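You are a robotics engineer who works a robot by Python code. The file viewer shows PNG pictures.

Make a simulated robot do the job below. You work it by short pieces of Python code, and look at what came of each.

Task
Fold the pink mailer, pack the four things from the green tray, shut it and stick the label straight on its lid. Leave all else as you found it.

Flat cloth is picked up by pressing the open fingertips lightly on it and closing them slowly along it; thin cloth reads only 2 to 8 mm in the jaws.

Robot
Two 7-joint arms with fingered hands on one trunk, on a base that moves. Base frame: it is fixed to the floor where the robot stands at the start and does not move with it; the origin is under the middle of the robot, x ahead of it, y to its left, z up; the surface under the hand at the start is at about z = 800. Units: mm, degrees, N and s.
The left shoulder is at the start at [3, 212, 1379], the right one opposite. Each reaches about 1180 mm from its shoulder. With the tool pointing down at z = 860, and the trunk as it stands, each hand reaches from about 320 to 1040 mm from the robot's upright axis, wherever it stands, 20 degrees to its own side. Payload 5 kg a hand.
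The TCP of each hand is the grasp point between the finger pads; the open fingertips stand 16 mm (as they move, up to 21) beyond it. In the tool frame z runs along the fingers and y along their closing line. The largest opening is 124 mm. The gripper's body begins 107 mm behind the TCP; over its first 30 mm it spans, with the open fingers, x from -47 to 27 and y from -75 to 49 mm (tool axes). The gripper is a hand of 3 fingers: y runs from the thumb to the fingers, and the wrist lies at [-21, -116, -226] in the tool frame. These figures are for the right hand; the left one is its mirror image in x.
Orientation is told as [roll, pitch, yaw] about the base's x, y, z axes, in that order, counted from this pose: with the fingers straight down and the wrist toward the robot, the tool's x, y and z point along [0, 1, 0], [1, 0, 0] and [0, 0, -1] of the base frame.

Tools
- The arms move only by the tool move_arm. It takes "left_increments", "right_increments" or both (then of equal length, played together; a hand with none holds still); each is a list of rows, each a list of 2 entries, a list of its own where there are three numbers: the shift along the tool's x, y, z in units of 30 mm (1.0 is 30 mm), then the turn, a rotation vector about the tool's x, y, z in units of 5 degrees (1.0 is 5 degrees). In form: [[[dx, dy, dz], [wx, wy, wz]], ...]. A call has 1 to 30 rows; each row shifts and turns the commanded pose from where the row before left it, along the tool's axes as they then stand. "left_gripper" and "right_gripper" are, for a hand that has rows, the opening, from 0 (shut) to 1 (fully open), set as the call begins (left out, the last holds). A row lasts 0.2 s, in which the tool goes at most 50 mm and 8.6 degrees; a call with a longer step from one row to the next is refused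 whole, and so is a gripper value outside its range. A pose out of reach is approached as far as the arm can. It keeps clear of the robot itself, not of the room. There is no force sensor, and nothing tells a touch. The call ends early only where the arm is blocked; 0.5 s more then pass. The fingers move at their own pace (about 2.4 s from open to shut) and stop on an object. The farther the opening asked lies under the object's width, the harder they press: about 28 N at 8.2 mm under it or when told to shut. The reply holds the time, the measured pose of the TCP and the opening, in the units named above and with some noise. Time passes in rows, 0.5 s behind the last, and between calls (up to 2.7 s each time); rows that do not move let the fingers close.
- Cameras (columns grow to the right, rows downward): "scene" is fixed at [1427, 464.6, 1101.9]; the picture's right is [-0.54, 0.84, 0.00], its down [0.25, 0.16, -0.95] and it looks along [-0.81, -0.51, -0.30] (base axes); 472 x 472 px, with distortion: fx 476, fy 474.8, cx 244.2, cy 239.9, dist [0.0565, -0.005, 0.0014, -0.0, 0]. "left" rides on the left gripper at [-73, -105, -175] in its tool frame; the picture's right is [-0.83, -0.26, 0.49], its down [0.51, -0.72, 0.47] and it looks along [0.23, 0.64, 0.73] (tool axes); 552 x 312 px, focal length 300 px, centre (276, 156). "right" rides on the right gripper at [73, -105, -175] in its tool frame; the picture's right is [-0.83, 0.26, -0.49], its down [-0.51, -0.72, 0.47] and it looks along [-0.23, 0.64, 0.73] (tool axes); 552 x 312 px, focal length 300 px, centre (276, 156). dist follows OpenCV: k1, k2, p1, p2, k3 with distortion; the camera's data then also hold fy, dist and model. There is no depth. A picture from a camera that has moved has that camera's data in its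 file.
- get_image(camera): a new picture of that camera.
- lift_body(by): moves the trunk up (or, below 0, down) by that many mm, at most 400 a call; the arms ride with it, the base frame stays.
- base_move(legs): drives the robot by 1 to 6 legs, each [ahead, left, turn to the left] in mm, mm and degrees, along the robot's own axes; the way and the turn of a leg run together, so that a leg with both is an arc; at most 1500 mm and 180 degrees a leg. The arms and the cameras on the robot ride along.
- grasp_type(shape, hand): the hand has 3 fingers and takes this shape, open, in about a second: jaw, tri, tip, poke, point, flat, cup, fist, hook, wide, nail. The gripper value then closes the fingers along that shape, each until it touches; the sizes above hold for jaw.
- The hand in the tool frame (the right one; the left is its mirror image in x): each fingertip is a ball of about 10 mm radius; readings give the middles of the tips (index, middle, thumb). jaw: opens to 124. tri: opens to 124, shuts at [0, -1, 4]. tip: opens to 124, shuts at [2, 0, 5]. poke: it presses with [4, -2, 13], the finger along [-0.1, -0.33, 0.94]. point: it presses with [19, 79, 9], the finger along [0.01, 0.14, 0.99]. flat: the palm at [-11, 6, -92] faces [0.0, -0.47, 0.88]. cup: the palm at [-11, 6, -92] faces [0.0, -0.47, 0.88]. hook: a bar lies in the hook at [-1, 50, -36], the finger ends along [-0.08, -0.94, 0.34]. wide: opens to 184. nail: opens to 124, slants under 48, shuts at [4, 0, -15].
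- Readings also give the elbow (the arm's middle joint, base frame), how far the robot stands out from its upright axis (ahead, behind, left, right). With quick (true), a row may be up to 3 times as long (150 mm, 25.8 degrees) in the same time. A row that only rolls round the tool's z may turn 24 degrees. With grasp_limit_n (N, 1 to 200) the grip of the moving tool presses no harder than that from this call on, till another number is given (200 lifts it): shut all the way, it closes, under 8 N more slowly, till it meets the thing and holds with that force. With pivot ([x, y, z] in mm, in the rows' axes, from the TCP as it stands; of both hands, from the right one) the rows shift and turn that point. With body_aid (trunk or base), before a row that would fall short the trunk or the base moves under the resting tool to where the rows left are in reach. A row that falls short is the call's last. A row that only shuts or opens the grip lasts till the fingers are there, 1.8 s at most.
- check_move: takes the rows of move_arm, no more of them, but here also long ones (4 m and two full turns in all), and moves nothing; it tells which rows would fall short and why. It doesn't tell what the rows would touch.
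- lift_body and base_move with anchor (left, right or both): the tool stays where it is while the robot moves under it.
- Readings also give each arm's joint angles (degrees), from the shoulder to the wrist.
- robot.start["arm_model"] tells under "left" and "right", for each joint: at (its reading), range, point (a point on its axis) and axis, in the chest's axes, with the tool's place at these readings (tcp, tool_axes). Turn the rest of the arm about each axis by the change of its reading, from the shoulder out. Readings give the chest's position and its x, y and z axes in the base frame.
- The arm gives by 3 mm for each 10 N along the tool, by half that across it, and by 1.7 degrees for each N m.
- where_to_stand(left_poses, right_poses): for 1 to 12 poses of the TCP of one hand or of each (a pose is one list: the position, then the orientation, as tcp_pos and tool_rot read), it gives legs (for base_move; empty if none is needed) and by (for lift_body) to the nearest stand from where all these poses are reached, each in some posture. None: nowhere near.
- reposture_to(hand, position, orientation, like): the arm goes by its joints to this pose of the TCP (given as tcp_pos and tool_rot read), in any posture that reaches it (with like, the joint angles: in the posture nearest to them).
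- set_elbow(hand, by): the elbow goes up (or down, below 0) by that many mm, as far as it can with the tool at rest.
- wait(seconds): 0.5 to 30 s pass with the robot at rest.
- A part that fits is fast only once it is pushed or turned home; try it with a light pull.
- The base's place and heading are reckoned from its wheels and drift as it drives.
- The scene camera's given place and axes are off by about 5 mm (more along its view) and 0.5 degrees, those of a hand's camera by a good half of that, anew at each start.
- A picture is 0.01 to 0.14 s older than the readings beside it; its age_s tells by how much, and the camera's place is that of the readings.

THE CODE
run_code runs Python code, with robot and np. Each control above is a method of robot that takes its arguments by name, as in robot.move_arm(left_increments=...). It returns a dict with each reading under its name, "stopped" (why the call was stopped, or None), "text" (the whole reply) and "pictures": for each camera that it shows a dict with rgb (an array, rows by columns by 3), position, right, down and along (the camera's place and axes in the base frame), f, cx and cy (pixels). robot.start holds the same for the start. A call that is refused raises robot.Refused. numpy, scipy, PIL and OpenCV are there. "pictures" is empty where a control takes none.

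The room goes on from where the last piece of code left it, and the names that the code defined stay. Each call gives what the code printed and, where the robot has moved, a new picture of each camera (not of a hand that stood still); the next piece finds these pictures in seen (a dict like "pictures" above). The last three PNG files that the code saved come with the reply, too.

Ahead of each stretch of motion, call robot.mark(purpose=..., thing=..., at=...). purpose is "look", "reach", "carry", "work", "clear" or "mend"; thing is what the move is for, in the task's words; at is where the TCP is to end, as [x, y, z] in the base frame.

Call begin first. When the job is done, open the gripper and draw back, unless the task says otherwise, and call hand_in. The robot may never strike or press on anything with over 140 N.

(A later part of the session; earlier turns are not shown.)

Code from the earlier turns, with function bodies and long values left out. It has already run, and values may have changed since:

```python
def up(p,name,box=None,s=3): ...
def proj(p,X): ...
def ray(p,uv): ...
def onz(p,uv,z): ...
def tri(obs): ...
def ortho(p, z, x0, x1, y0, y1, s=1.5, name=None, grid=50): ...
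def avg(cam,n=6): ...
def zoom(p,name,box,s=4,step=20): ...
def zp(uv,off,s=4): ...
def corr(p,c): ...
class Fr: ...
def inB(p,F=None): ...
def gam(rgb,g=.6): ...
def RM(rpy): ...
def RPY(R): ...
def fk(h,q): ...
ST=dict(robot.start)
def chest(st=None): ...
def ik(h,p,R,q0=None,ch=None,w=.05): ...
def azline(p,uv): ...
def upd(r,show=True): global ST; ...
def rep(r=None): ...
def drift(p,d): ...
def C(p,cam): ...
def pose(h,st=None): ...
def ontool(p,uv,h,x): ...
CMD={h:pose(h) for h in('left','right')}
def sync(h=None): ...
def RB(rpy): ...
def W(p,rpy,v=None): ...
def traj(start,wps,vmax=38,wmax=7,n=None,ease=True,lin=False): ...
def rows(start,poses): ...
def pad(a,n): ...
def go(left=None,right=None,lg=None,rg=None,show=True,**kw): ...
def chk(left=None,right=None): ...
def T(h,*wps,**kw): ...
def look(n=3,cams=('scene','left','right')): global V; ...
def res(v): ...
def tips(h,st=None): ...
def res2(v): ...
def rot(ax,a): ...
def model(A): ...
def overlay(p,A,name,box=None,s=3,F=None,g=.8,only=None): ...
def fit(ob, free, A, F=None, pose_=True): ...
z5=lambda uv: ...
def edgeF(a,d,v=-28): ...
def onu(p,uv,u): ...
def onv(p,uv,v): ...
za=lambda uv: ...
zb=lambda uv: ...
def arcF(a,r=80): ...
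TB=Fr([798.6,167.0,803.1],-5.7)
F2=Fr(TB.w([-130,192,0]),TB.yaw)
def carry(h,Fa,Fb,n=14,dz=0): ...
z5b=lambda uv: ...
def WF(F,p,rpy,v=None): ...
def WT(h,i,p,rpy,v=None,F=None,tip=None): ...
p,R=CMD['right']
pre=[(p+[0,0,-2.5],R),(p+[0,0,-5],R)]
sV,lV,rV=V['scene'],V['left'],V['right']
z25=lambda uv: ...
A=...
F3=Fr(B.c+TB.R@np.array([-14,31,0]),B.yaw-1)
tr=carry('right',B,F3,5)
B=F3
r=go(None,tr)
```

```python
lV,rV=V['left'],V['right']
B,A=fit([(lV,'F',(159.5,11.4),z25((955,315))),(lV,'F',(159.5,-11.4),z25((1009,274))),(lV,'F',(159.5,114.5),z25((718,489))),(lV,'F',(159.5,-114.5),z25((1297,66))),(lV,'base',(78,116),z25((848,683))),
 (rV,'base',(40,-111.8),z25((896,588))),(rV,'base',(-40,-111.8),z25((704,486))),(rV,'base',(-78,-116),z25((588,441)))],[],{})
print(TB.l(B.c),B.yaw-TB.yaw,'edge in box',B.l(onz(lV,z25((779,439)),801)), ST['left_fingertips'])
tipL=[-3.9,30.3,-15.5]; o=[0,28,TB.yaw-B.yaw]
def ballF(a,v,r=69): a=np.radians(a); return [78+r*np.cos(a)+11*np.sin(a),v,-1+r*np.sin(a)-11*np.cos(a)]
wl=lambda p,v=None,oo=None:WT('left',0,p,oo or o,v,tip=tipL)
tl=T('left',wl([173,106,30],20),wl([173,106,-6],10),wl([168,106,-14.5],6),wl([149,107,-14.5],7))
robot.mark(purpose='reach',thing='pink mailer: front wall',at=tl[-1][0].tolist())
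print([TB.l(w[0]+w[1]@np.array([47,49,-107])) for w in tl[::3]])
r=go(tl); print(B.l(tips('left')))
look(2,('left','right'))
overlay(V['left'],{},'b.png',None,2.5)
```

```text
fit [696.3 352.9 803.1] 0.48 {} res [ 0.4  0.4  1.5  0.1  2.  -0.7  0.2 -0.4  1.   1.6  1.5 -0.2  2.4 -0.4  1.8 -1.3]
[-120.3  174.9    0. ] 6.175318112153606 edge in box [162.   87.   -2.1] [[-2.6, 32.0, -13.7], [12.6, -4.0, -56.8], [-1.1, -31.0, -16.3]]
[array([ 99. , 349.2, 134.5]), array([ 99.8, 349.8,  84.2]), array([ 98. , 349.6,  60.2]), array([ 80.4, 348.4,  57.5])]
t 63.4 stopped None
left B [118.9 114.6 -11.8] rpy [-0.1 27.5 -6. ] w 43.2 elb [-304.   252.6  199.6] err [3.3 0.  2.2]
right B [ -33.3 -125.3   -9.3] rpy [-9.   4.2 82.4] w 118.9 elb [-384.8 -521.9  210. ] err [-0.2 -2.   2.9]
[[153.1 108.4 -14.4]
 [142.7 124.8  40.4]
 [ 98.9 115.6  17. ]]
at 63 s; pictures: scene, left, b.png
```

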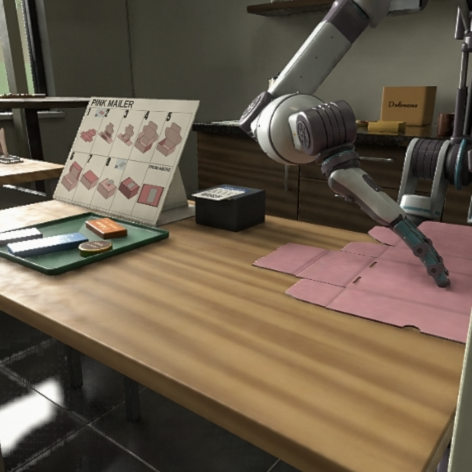

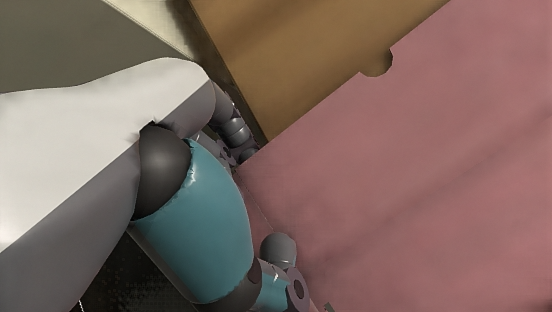

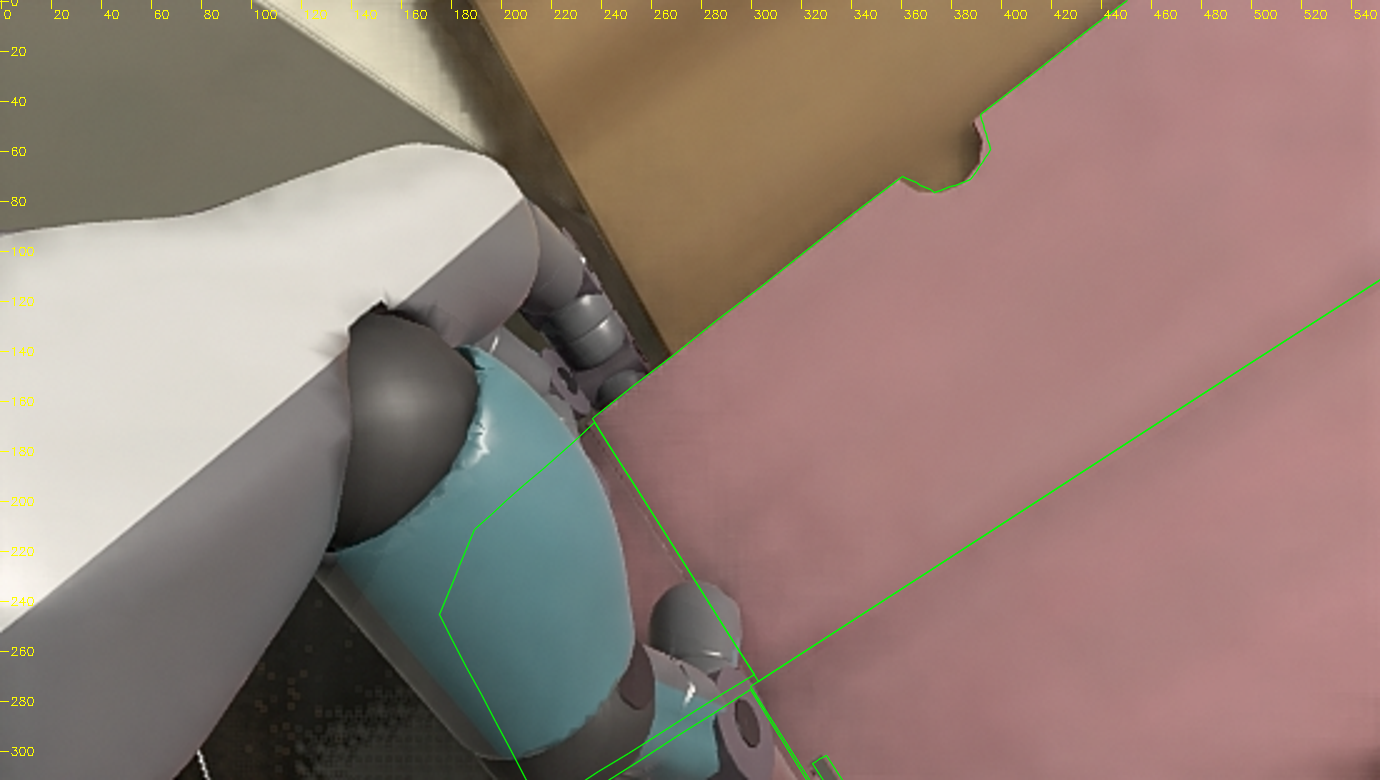

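```python
robot.mark(purpose='work',thing='pink mailer: fold the front wall up',at=wl(ballF(110,95))[0].tolist())
tl=T('left',wl(ballF(0,107,67),6),wl(ballF(15,106,67),9),wl(ballF(30,102,67),11),wl(ballF(45,98,67),12),wl(ballF(60,95,67),12))
r=go(tl); print(B.l(tips('left')),r['left_fingertips'])
look(2)
overlay(V['left'],dict(F=60),'b.png',None,2.5);overlay(V['right'],dict(F=60),'c.png',None,2.5);overlay(V['scene'],dict(F=60),'a.png',(200,150,472,380),5)
```

```text
t 65.7 stopped None
left B [ 88.3 102.2  53.8] rpy [-0.1 27.9 -5.5] w 46.1 elb [-315.2  263.5  199. ] err [ 0.6 -0.3  1.7]
right B [ -34.8 -125.3   -9.4] rpy [-9.1  3.5 83.2] w 118.9 elb [-385.6 -523.9  206.9] err [-1.7 -1.9  2.8]
[[123.4  95.5  51.1]
 [113.  113.5 107.9]
 [ 65.8 100.9  84.8]] [[-3.4, 32.7, -14.3], [13.5, -4.5, -58.8], [-3.5, -34.2, -17.0]]
at 66 s; pictures: scene, left, b.png, c.png, a.png
```

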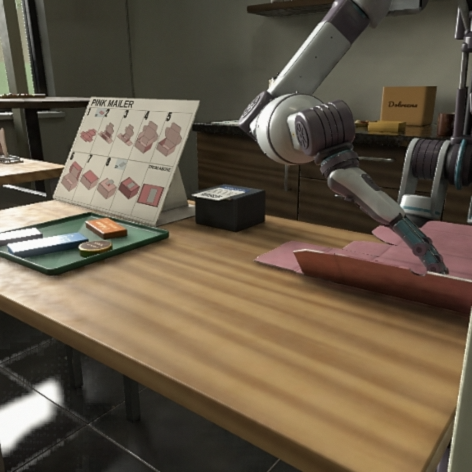

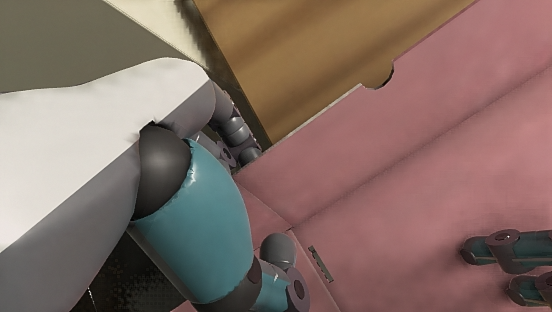

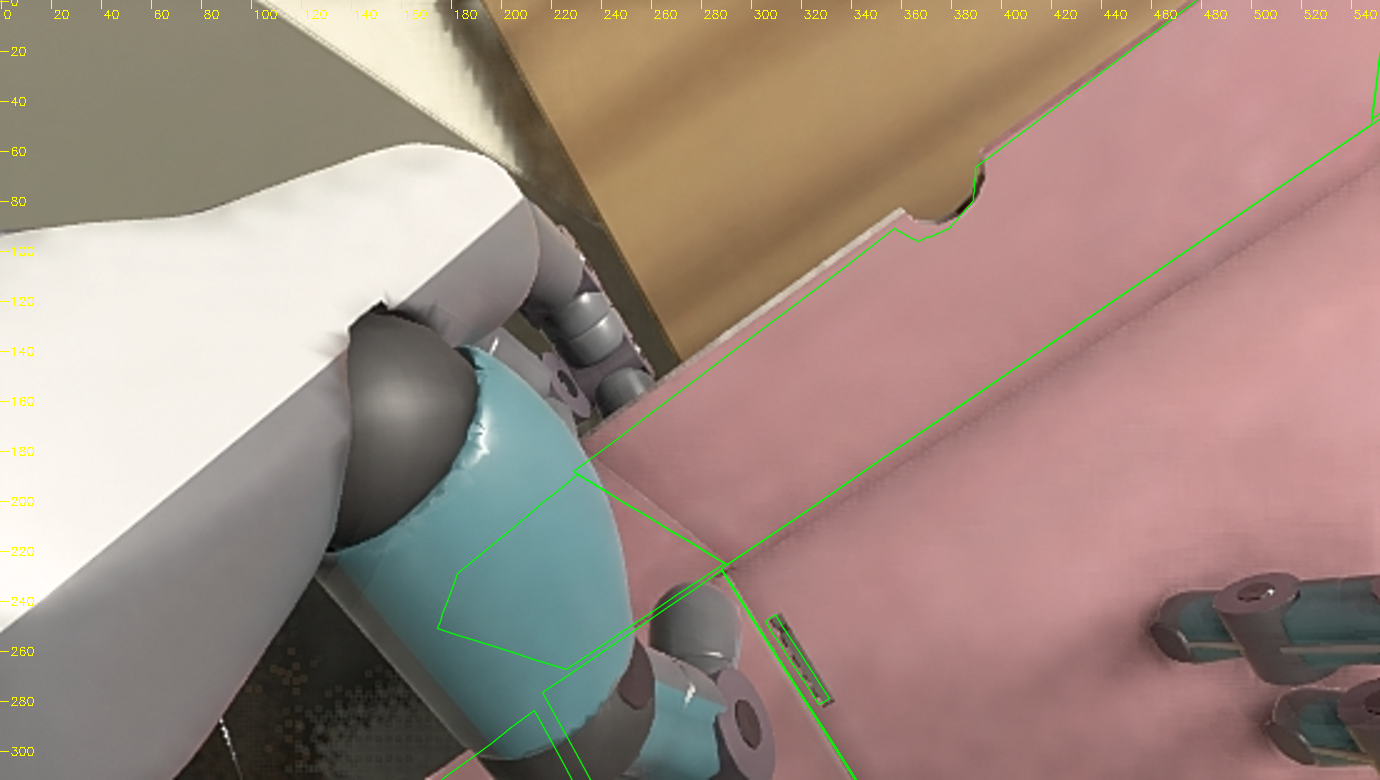

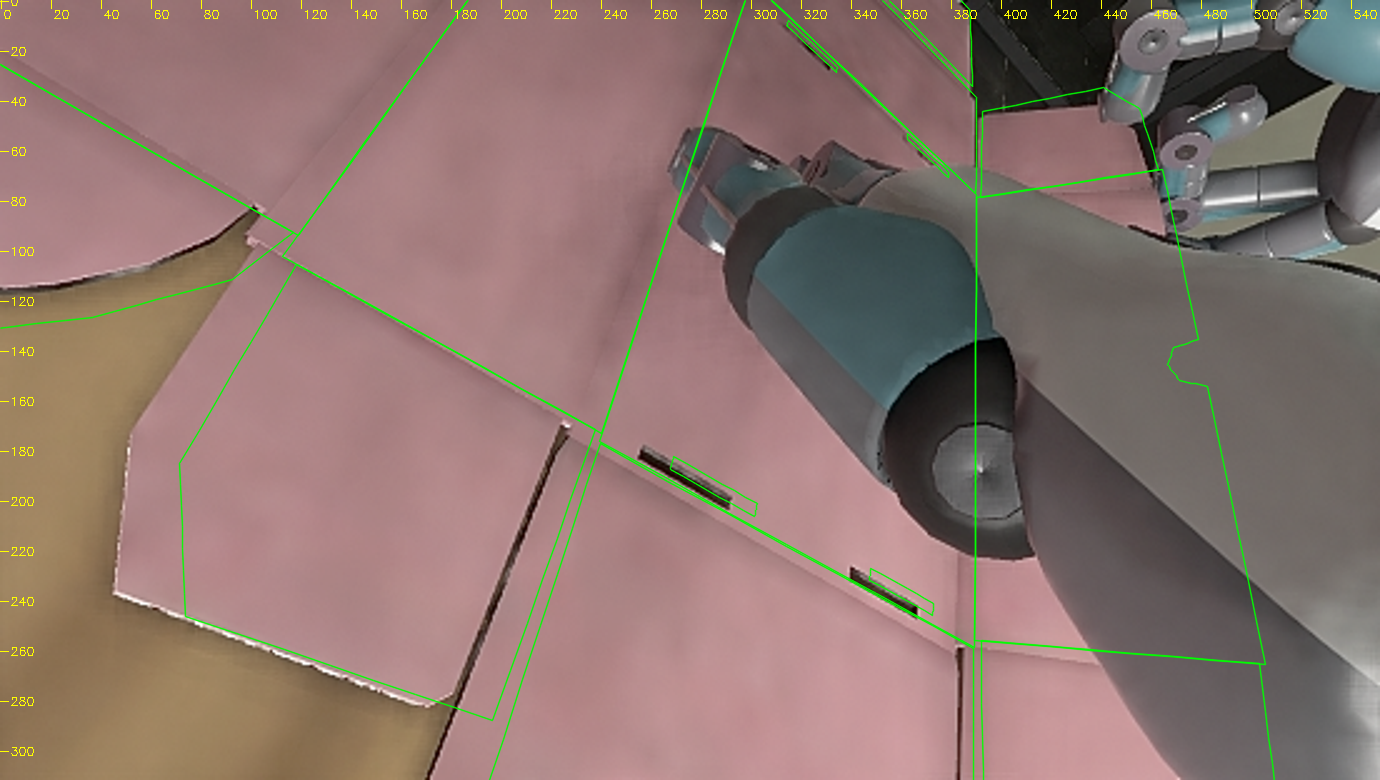

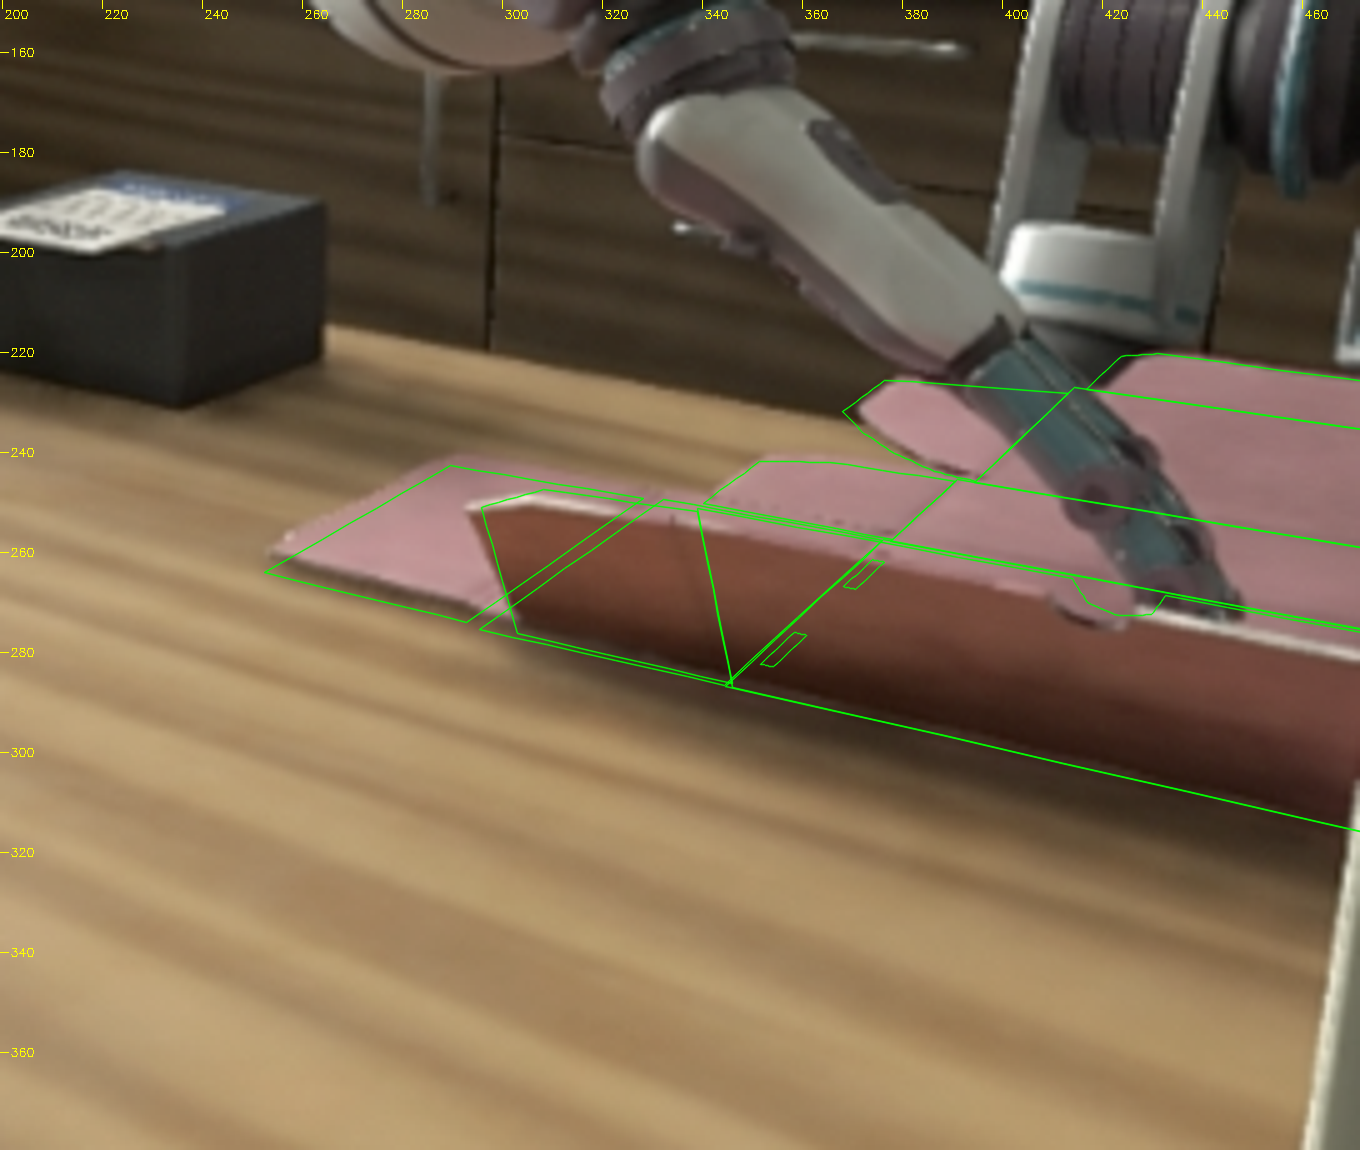

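```python
B=Fr(B.w([-3,-1.5,0]),B.yaw-.7)
tl=T('left',wl(ballF(75,96,67),12),wl(ballF(90,96,67),12),wl(ballF(102,96,67),12),wl(ballF(113,96,67),10))
r=go(tl); print(B.l(tips('left')),r['left_fingertips'])
look(2)
overlay(V['left'],dict(F=112),'b.png',None,2.5);overlay(V['right'],dict(F=112),'c.png',None,2.5);overlay(V['scene'],dict(F=112),'a.png',(200,150,472,380),5)
```

```text
t 67.6 stopped None
left B [ 30.  101.4  68.5] rpy [ 0.1 27.4 -5.9] w 42.4 elb [-355.   276.3  179.4] err [ 1.5 -2.1  3. ]
right B [ -30.9 -121.8   -9.2] rpy [-8.9  4.3 84. ] w 118.9 elb [-375.2 -524.5  207.6] err [-2.3  0.3  3. ]
[[ 63.5  93.7  68.2]
 [ 54.1 111.3 121.3]
 [  9.  100.9  98.3]] [[-4.2, 30.4, -15.4], [12.4, -3.9, -57.4], [-2.6, -32.2, -16.9]]
at 68 s; pictures: scene, left, b.png, c.png, a.png
```

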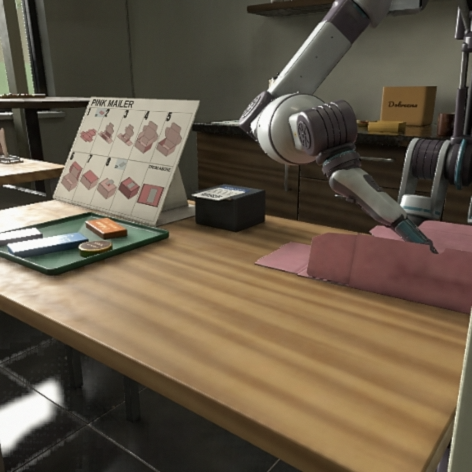

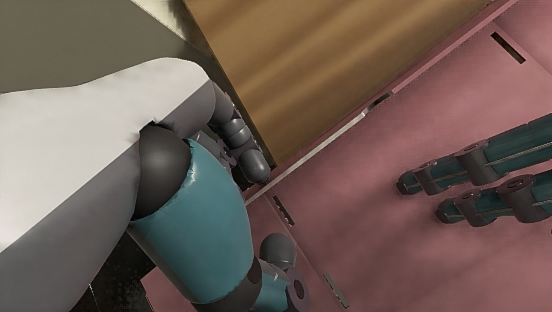

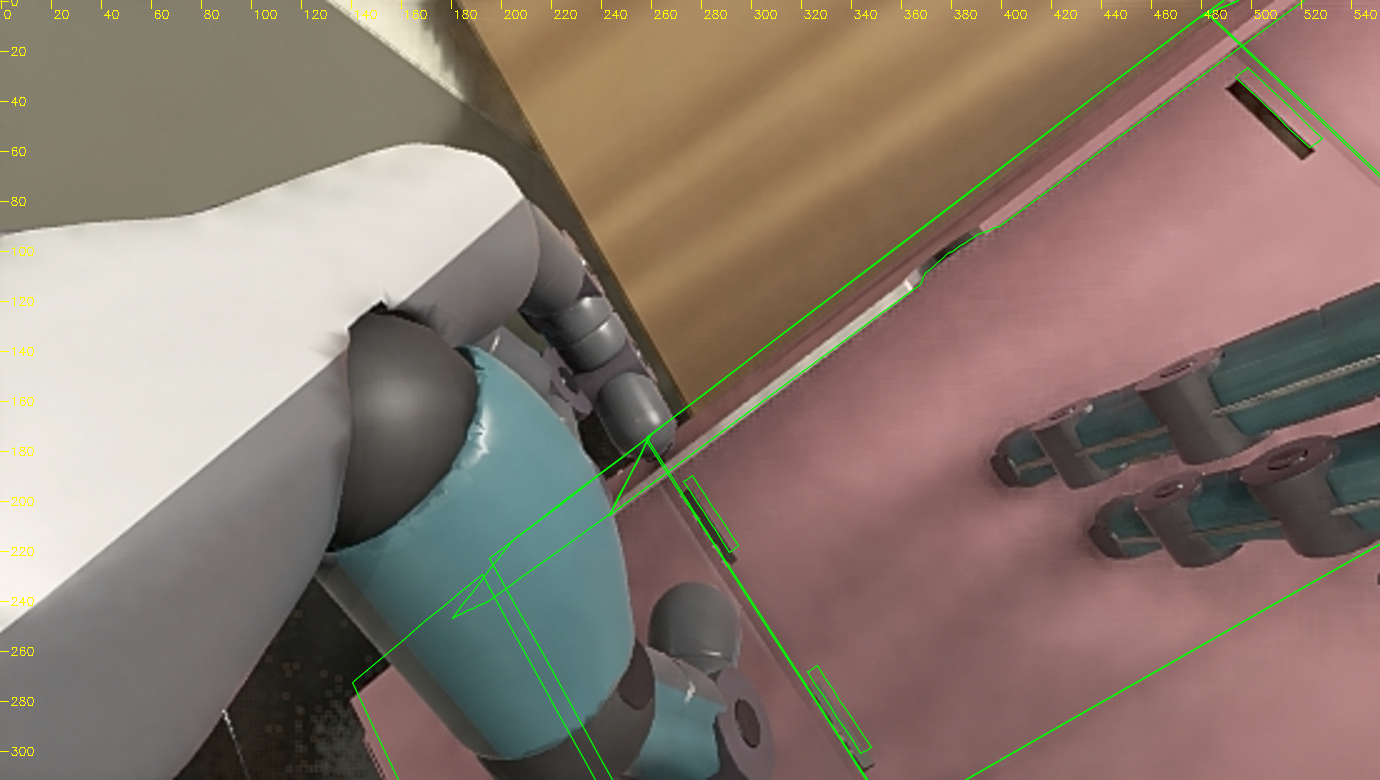

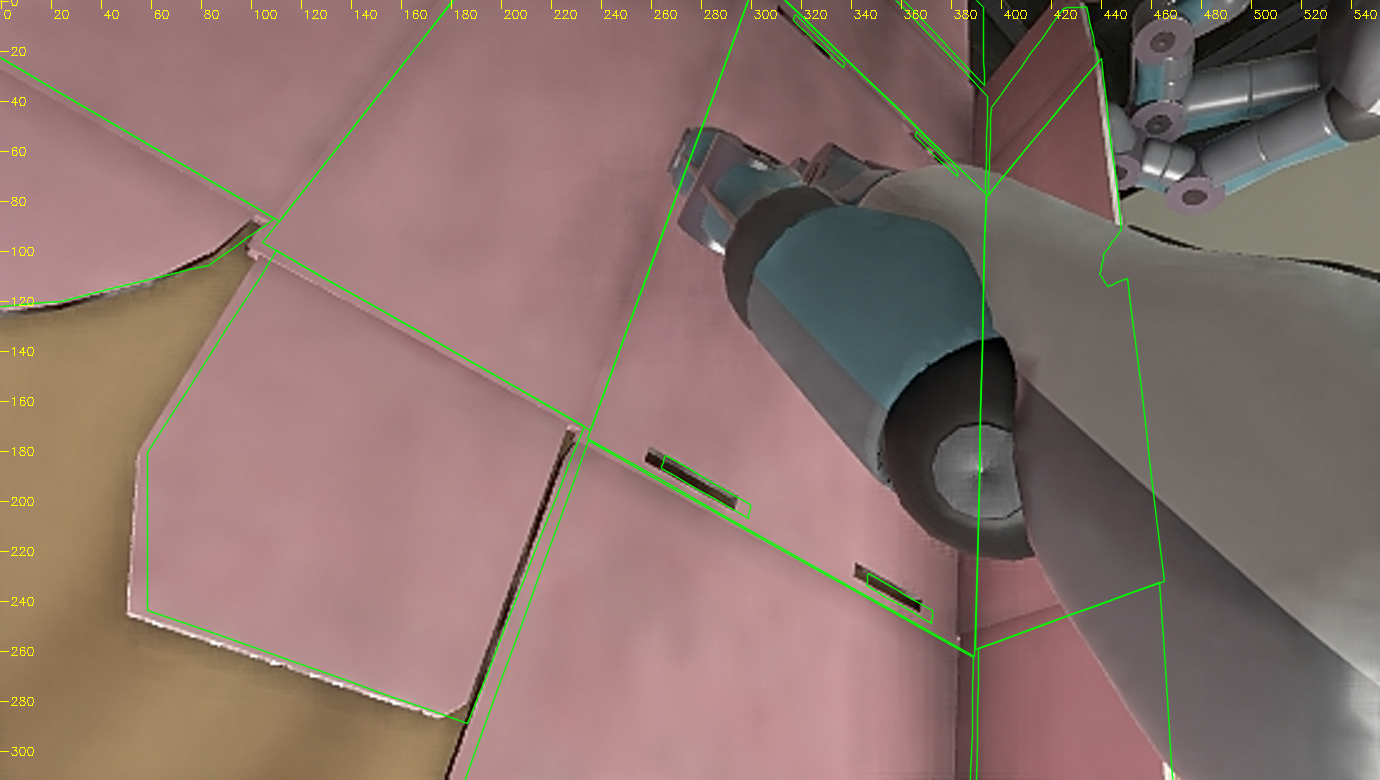

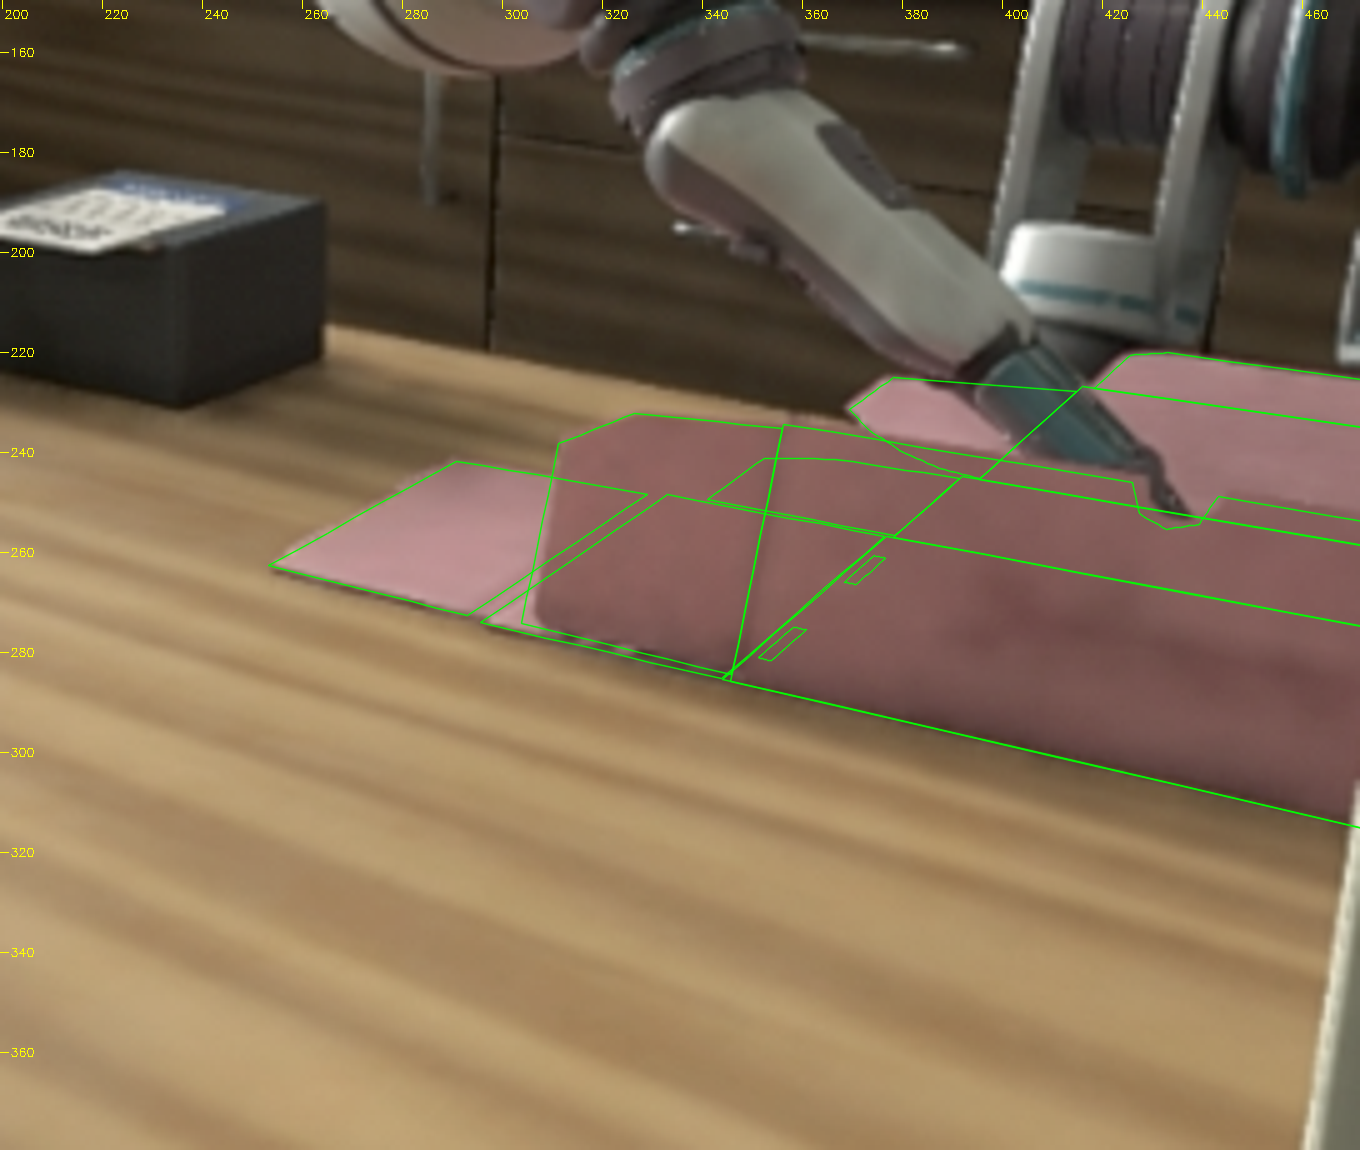

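```python
robot.mark(purpose='reach',thing='pink mailer: left front ear',at=wl([122,150,50])[0].tolist())
tl=T('left',wl(ballF(90,97,67),12),wl([112,104,60],14),wl([124,150,52],20))
r=go(tl); print(B.l(tips('left')),r['left_fingertips'])
look(2)
overlay(V['left'],dict(F=85),'b.png',None,2.5);overlay(V['right'],dict(F=85),'c.png',None,2.5);overlay(V['scene'],dict(F=85),'a.png',(200,150,472,380),5)
```

```text
t 69.8 stopped None
left B [ 90.2 155.9  55.3] rpy [-0.  27.6 -5.8] w 43.2 elb [-320.9  289.5  204.2] err [-0.4 -1.6  2.8]
right B [ -30.7 -122.    -8.8] rpy [-9.4  4.3 84.2] w 118.9 elb [-374.2 -527.2  204. ] err [-2.1  0.1  3.4]
[[124.8 149.1  54. ]
 [114.5 165.9 108. ]
 [ 70.7 156.7  85.9]] [[-3.3, 31.7, -15.1], [12.4, -3.9, -57.4], [-1.2, -31.4, -18.1]]
at 70 s; pictures: scene, left, b.png, c.png, a.png
```

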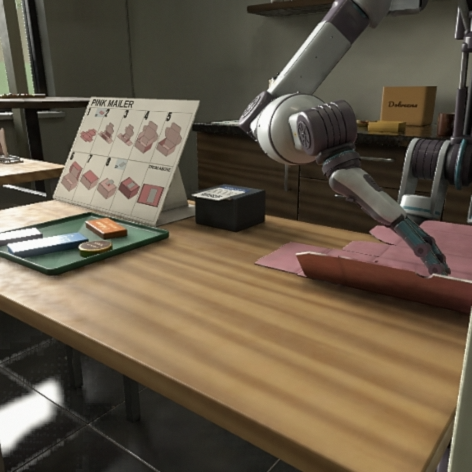

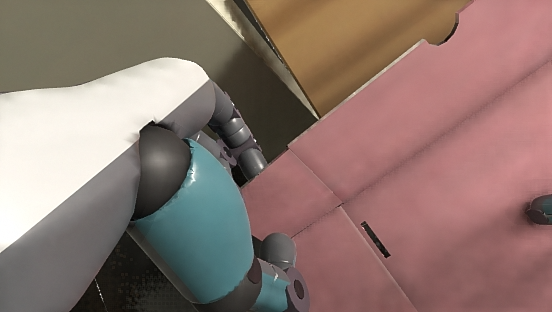

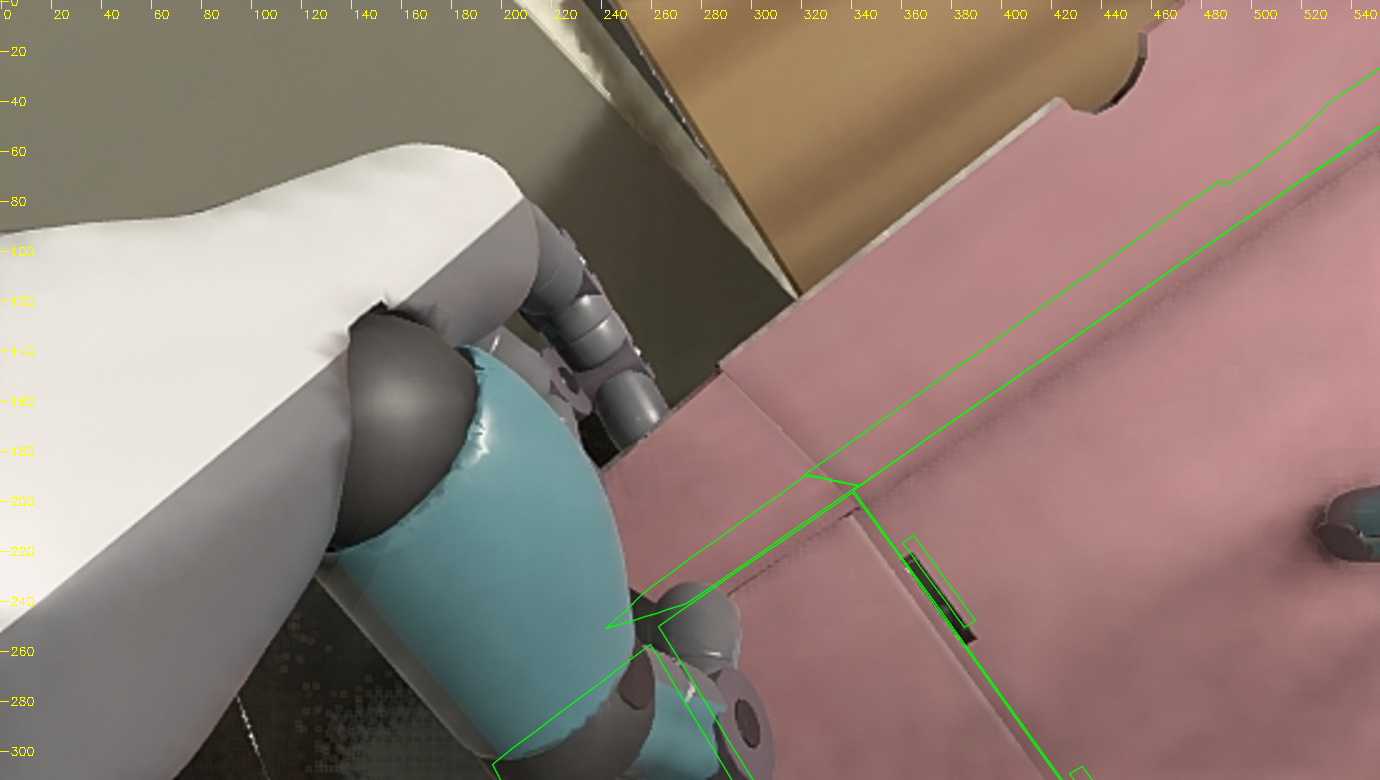

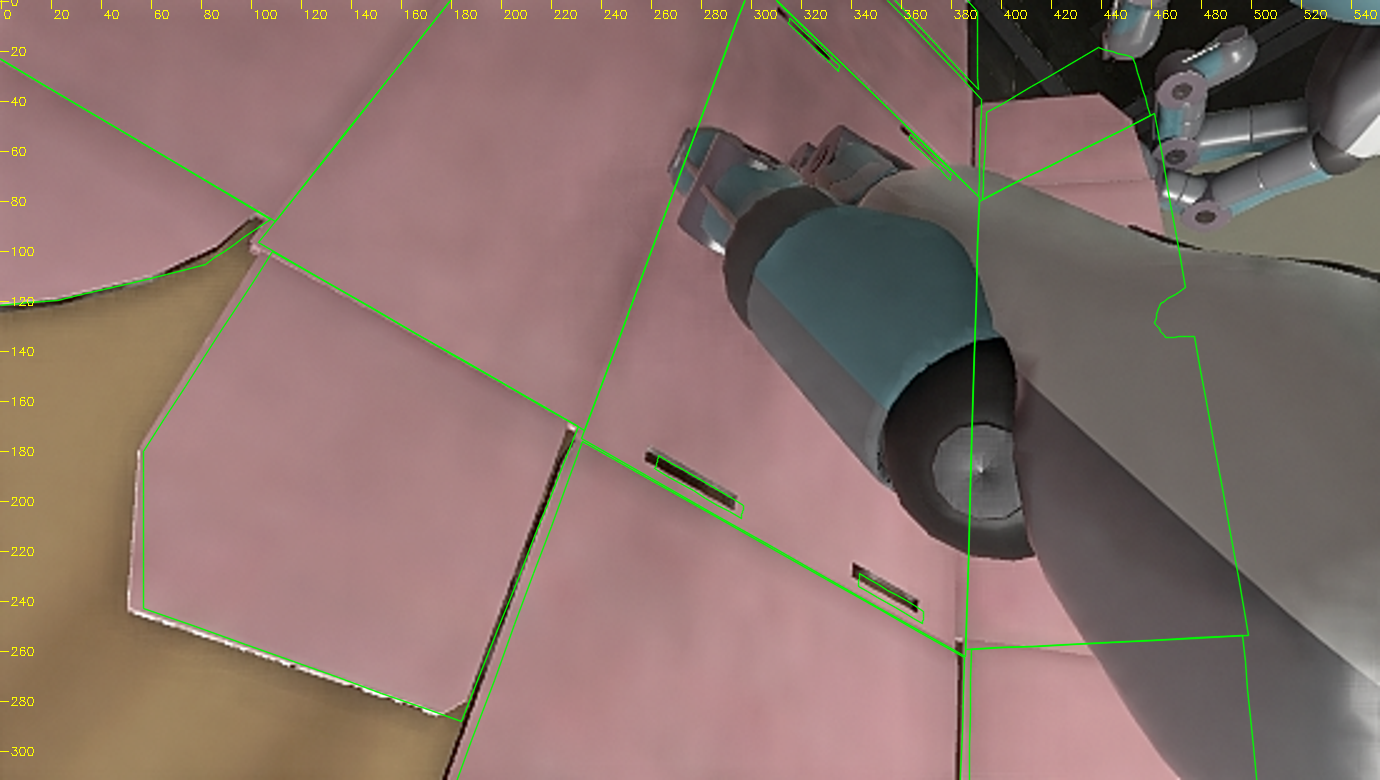

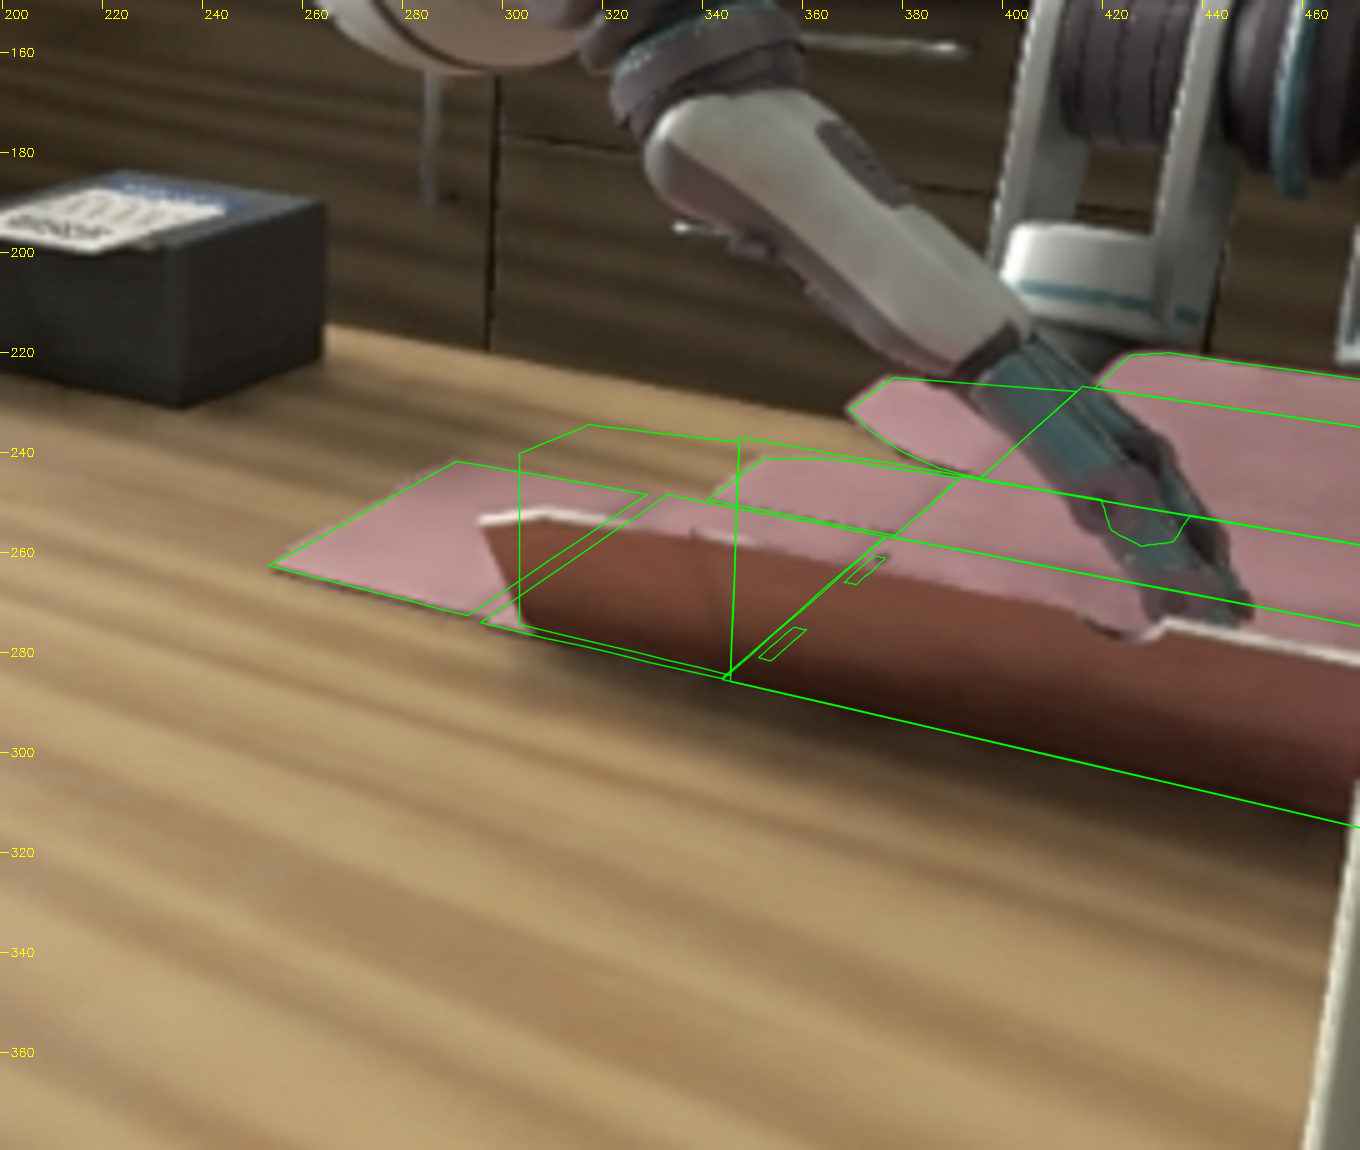

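```python
lV,rV,sV=V['left'],V['right'],V['scene']
B,A=fit([(lV,'F',(159.5,11.4),z25((1062,104))),(lV,'F',(159.5,114.5),z25((722,370))),(lV,'base',(40,111.8),z25((940,600))),(sV,'F',(159.5,11.4),z5b((1165,619))),(sV,'F',(159.5,-114.5),z5b((693,531))),(sV,'oR',(70.5,-287.5),z5b((272,563))),
 (rV,'base',(40,-111.8),z25((888,588))),(rV,'base',(-40,-111.8),z25((692,480))),(rV,'base',(-78,-116),z25((574,428)))],['F'],dict(F=56))
robot.mark(purpose='work',thing='pink mailer: crease the front wall further so it stays up',at=wl(ballF(152,85))[0].tolist())
p,R=CMD['right']; d=B.R@np.array([-33,-12,0])
tr=traj((p,R),[(p+[0,0,13]+.15*d,R,7),(p+[0,0,13]+.85*d,R,14),(p+d+[0,0,-1],R,6)])
tl=T('left',wl([124,110,50],14),wl(ballF(62,92,66),12),n=len(tr))
go(tl,tr,show=False)
tl=T('left',*[wl(ballF(a,90,65),14) for a in(75,90,105,120,135)],wl(ballF(152,90,65),10))
r=go(tl); print(B.l(tips('left')),B.l(tips('right')))
look(2)
overlay(V['left'],dict(F=152),'b.png',None,2.5);overlay(V['right'],dict(F=152),'c.png',None,2.5);overlay(V['scene'],dict(F=152),'a.png',(200,150,472,380),5)
```

```text
fit [688.9 353.7 803.1] 0.71 {'F': 52.8} res [ 0.5 -1.8  0.1 -0.2  1.5  1.2  0.4  0.   1.  -0.3  0.9  1.  -0.3 -0.4  1.2 -0.7  0.7 -0.2]
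t 74.2 stopped None
left B [-5.2 94.2 42.8] rpy [ 0.  27.2 -5.8] w 43.2 elb [-387.8  284.3  159.2] err [ 2.5 -3.3  3. ]
right B [ -60.4 -136.3  -10.7] rpy [-9.   4.4 83.2] w 119.3 elb [-397.9 -541.5  207.9] err [-1.1 -0.3  2.5]
[[ 28.4  86.2  43.7]
 [ 18.7 104.2  95.6]
 [-26.1  93.9  73. ]] [[ -66.7  -14.6    7.6]
 [ -33.9   -4.9    7.3]
 [-110.2  -57.1   33.6]]
at 74 s; pictures: scene, right, left, b.png, c.png, a.png
```

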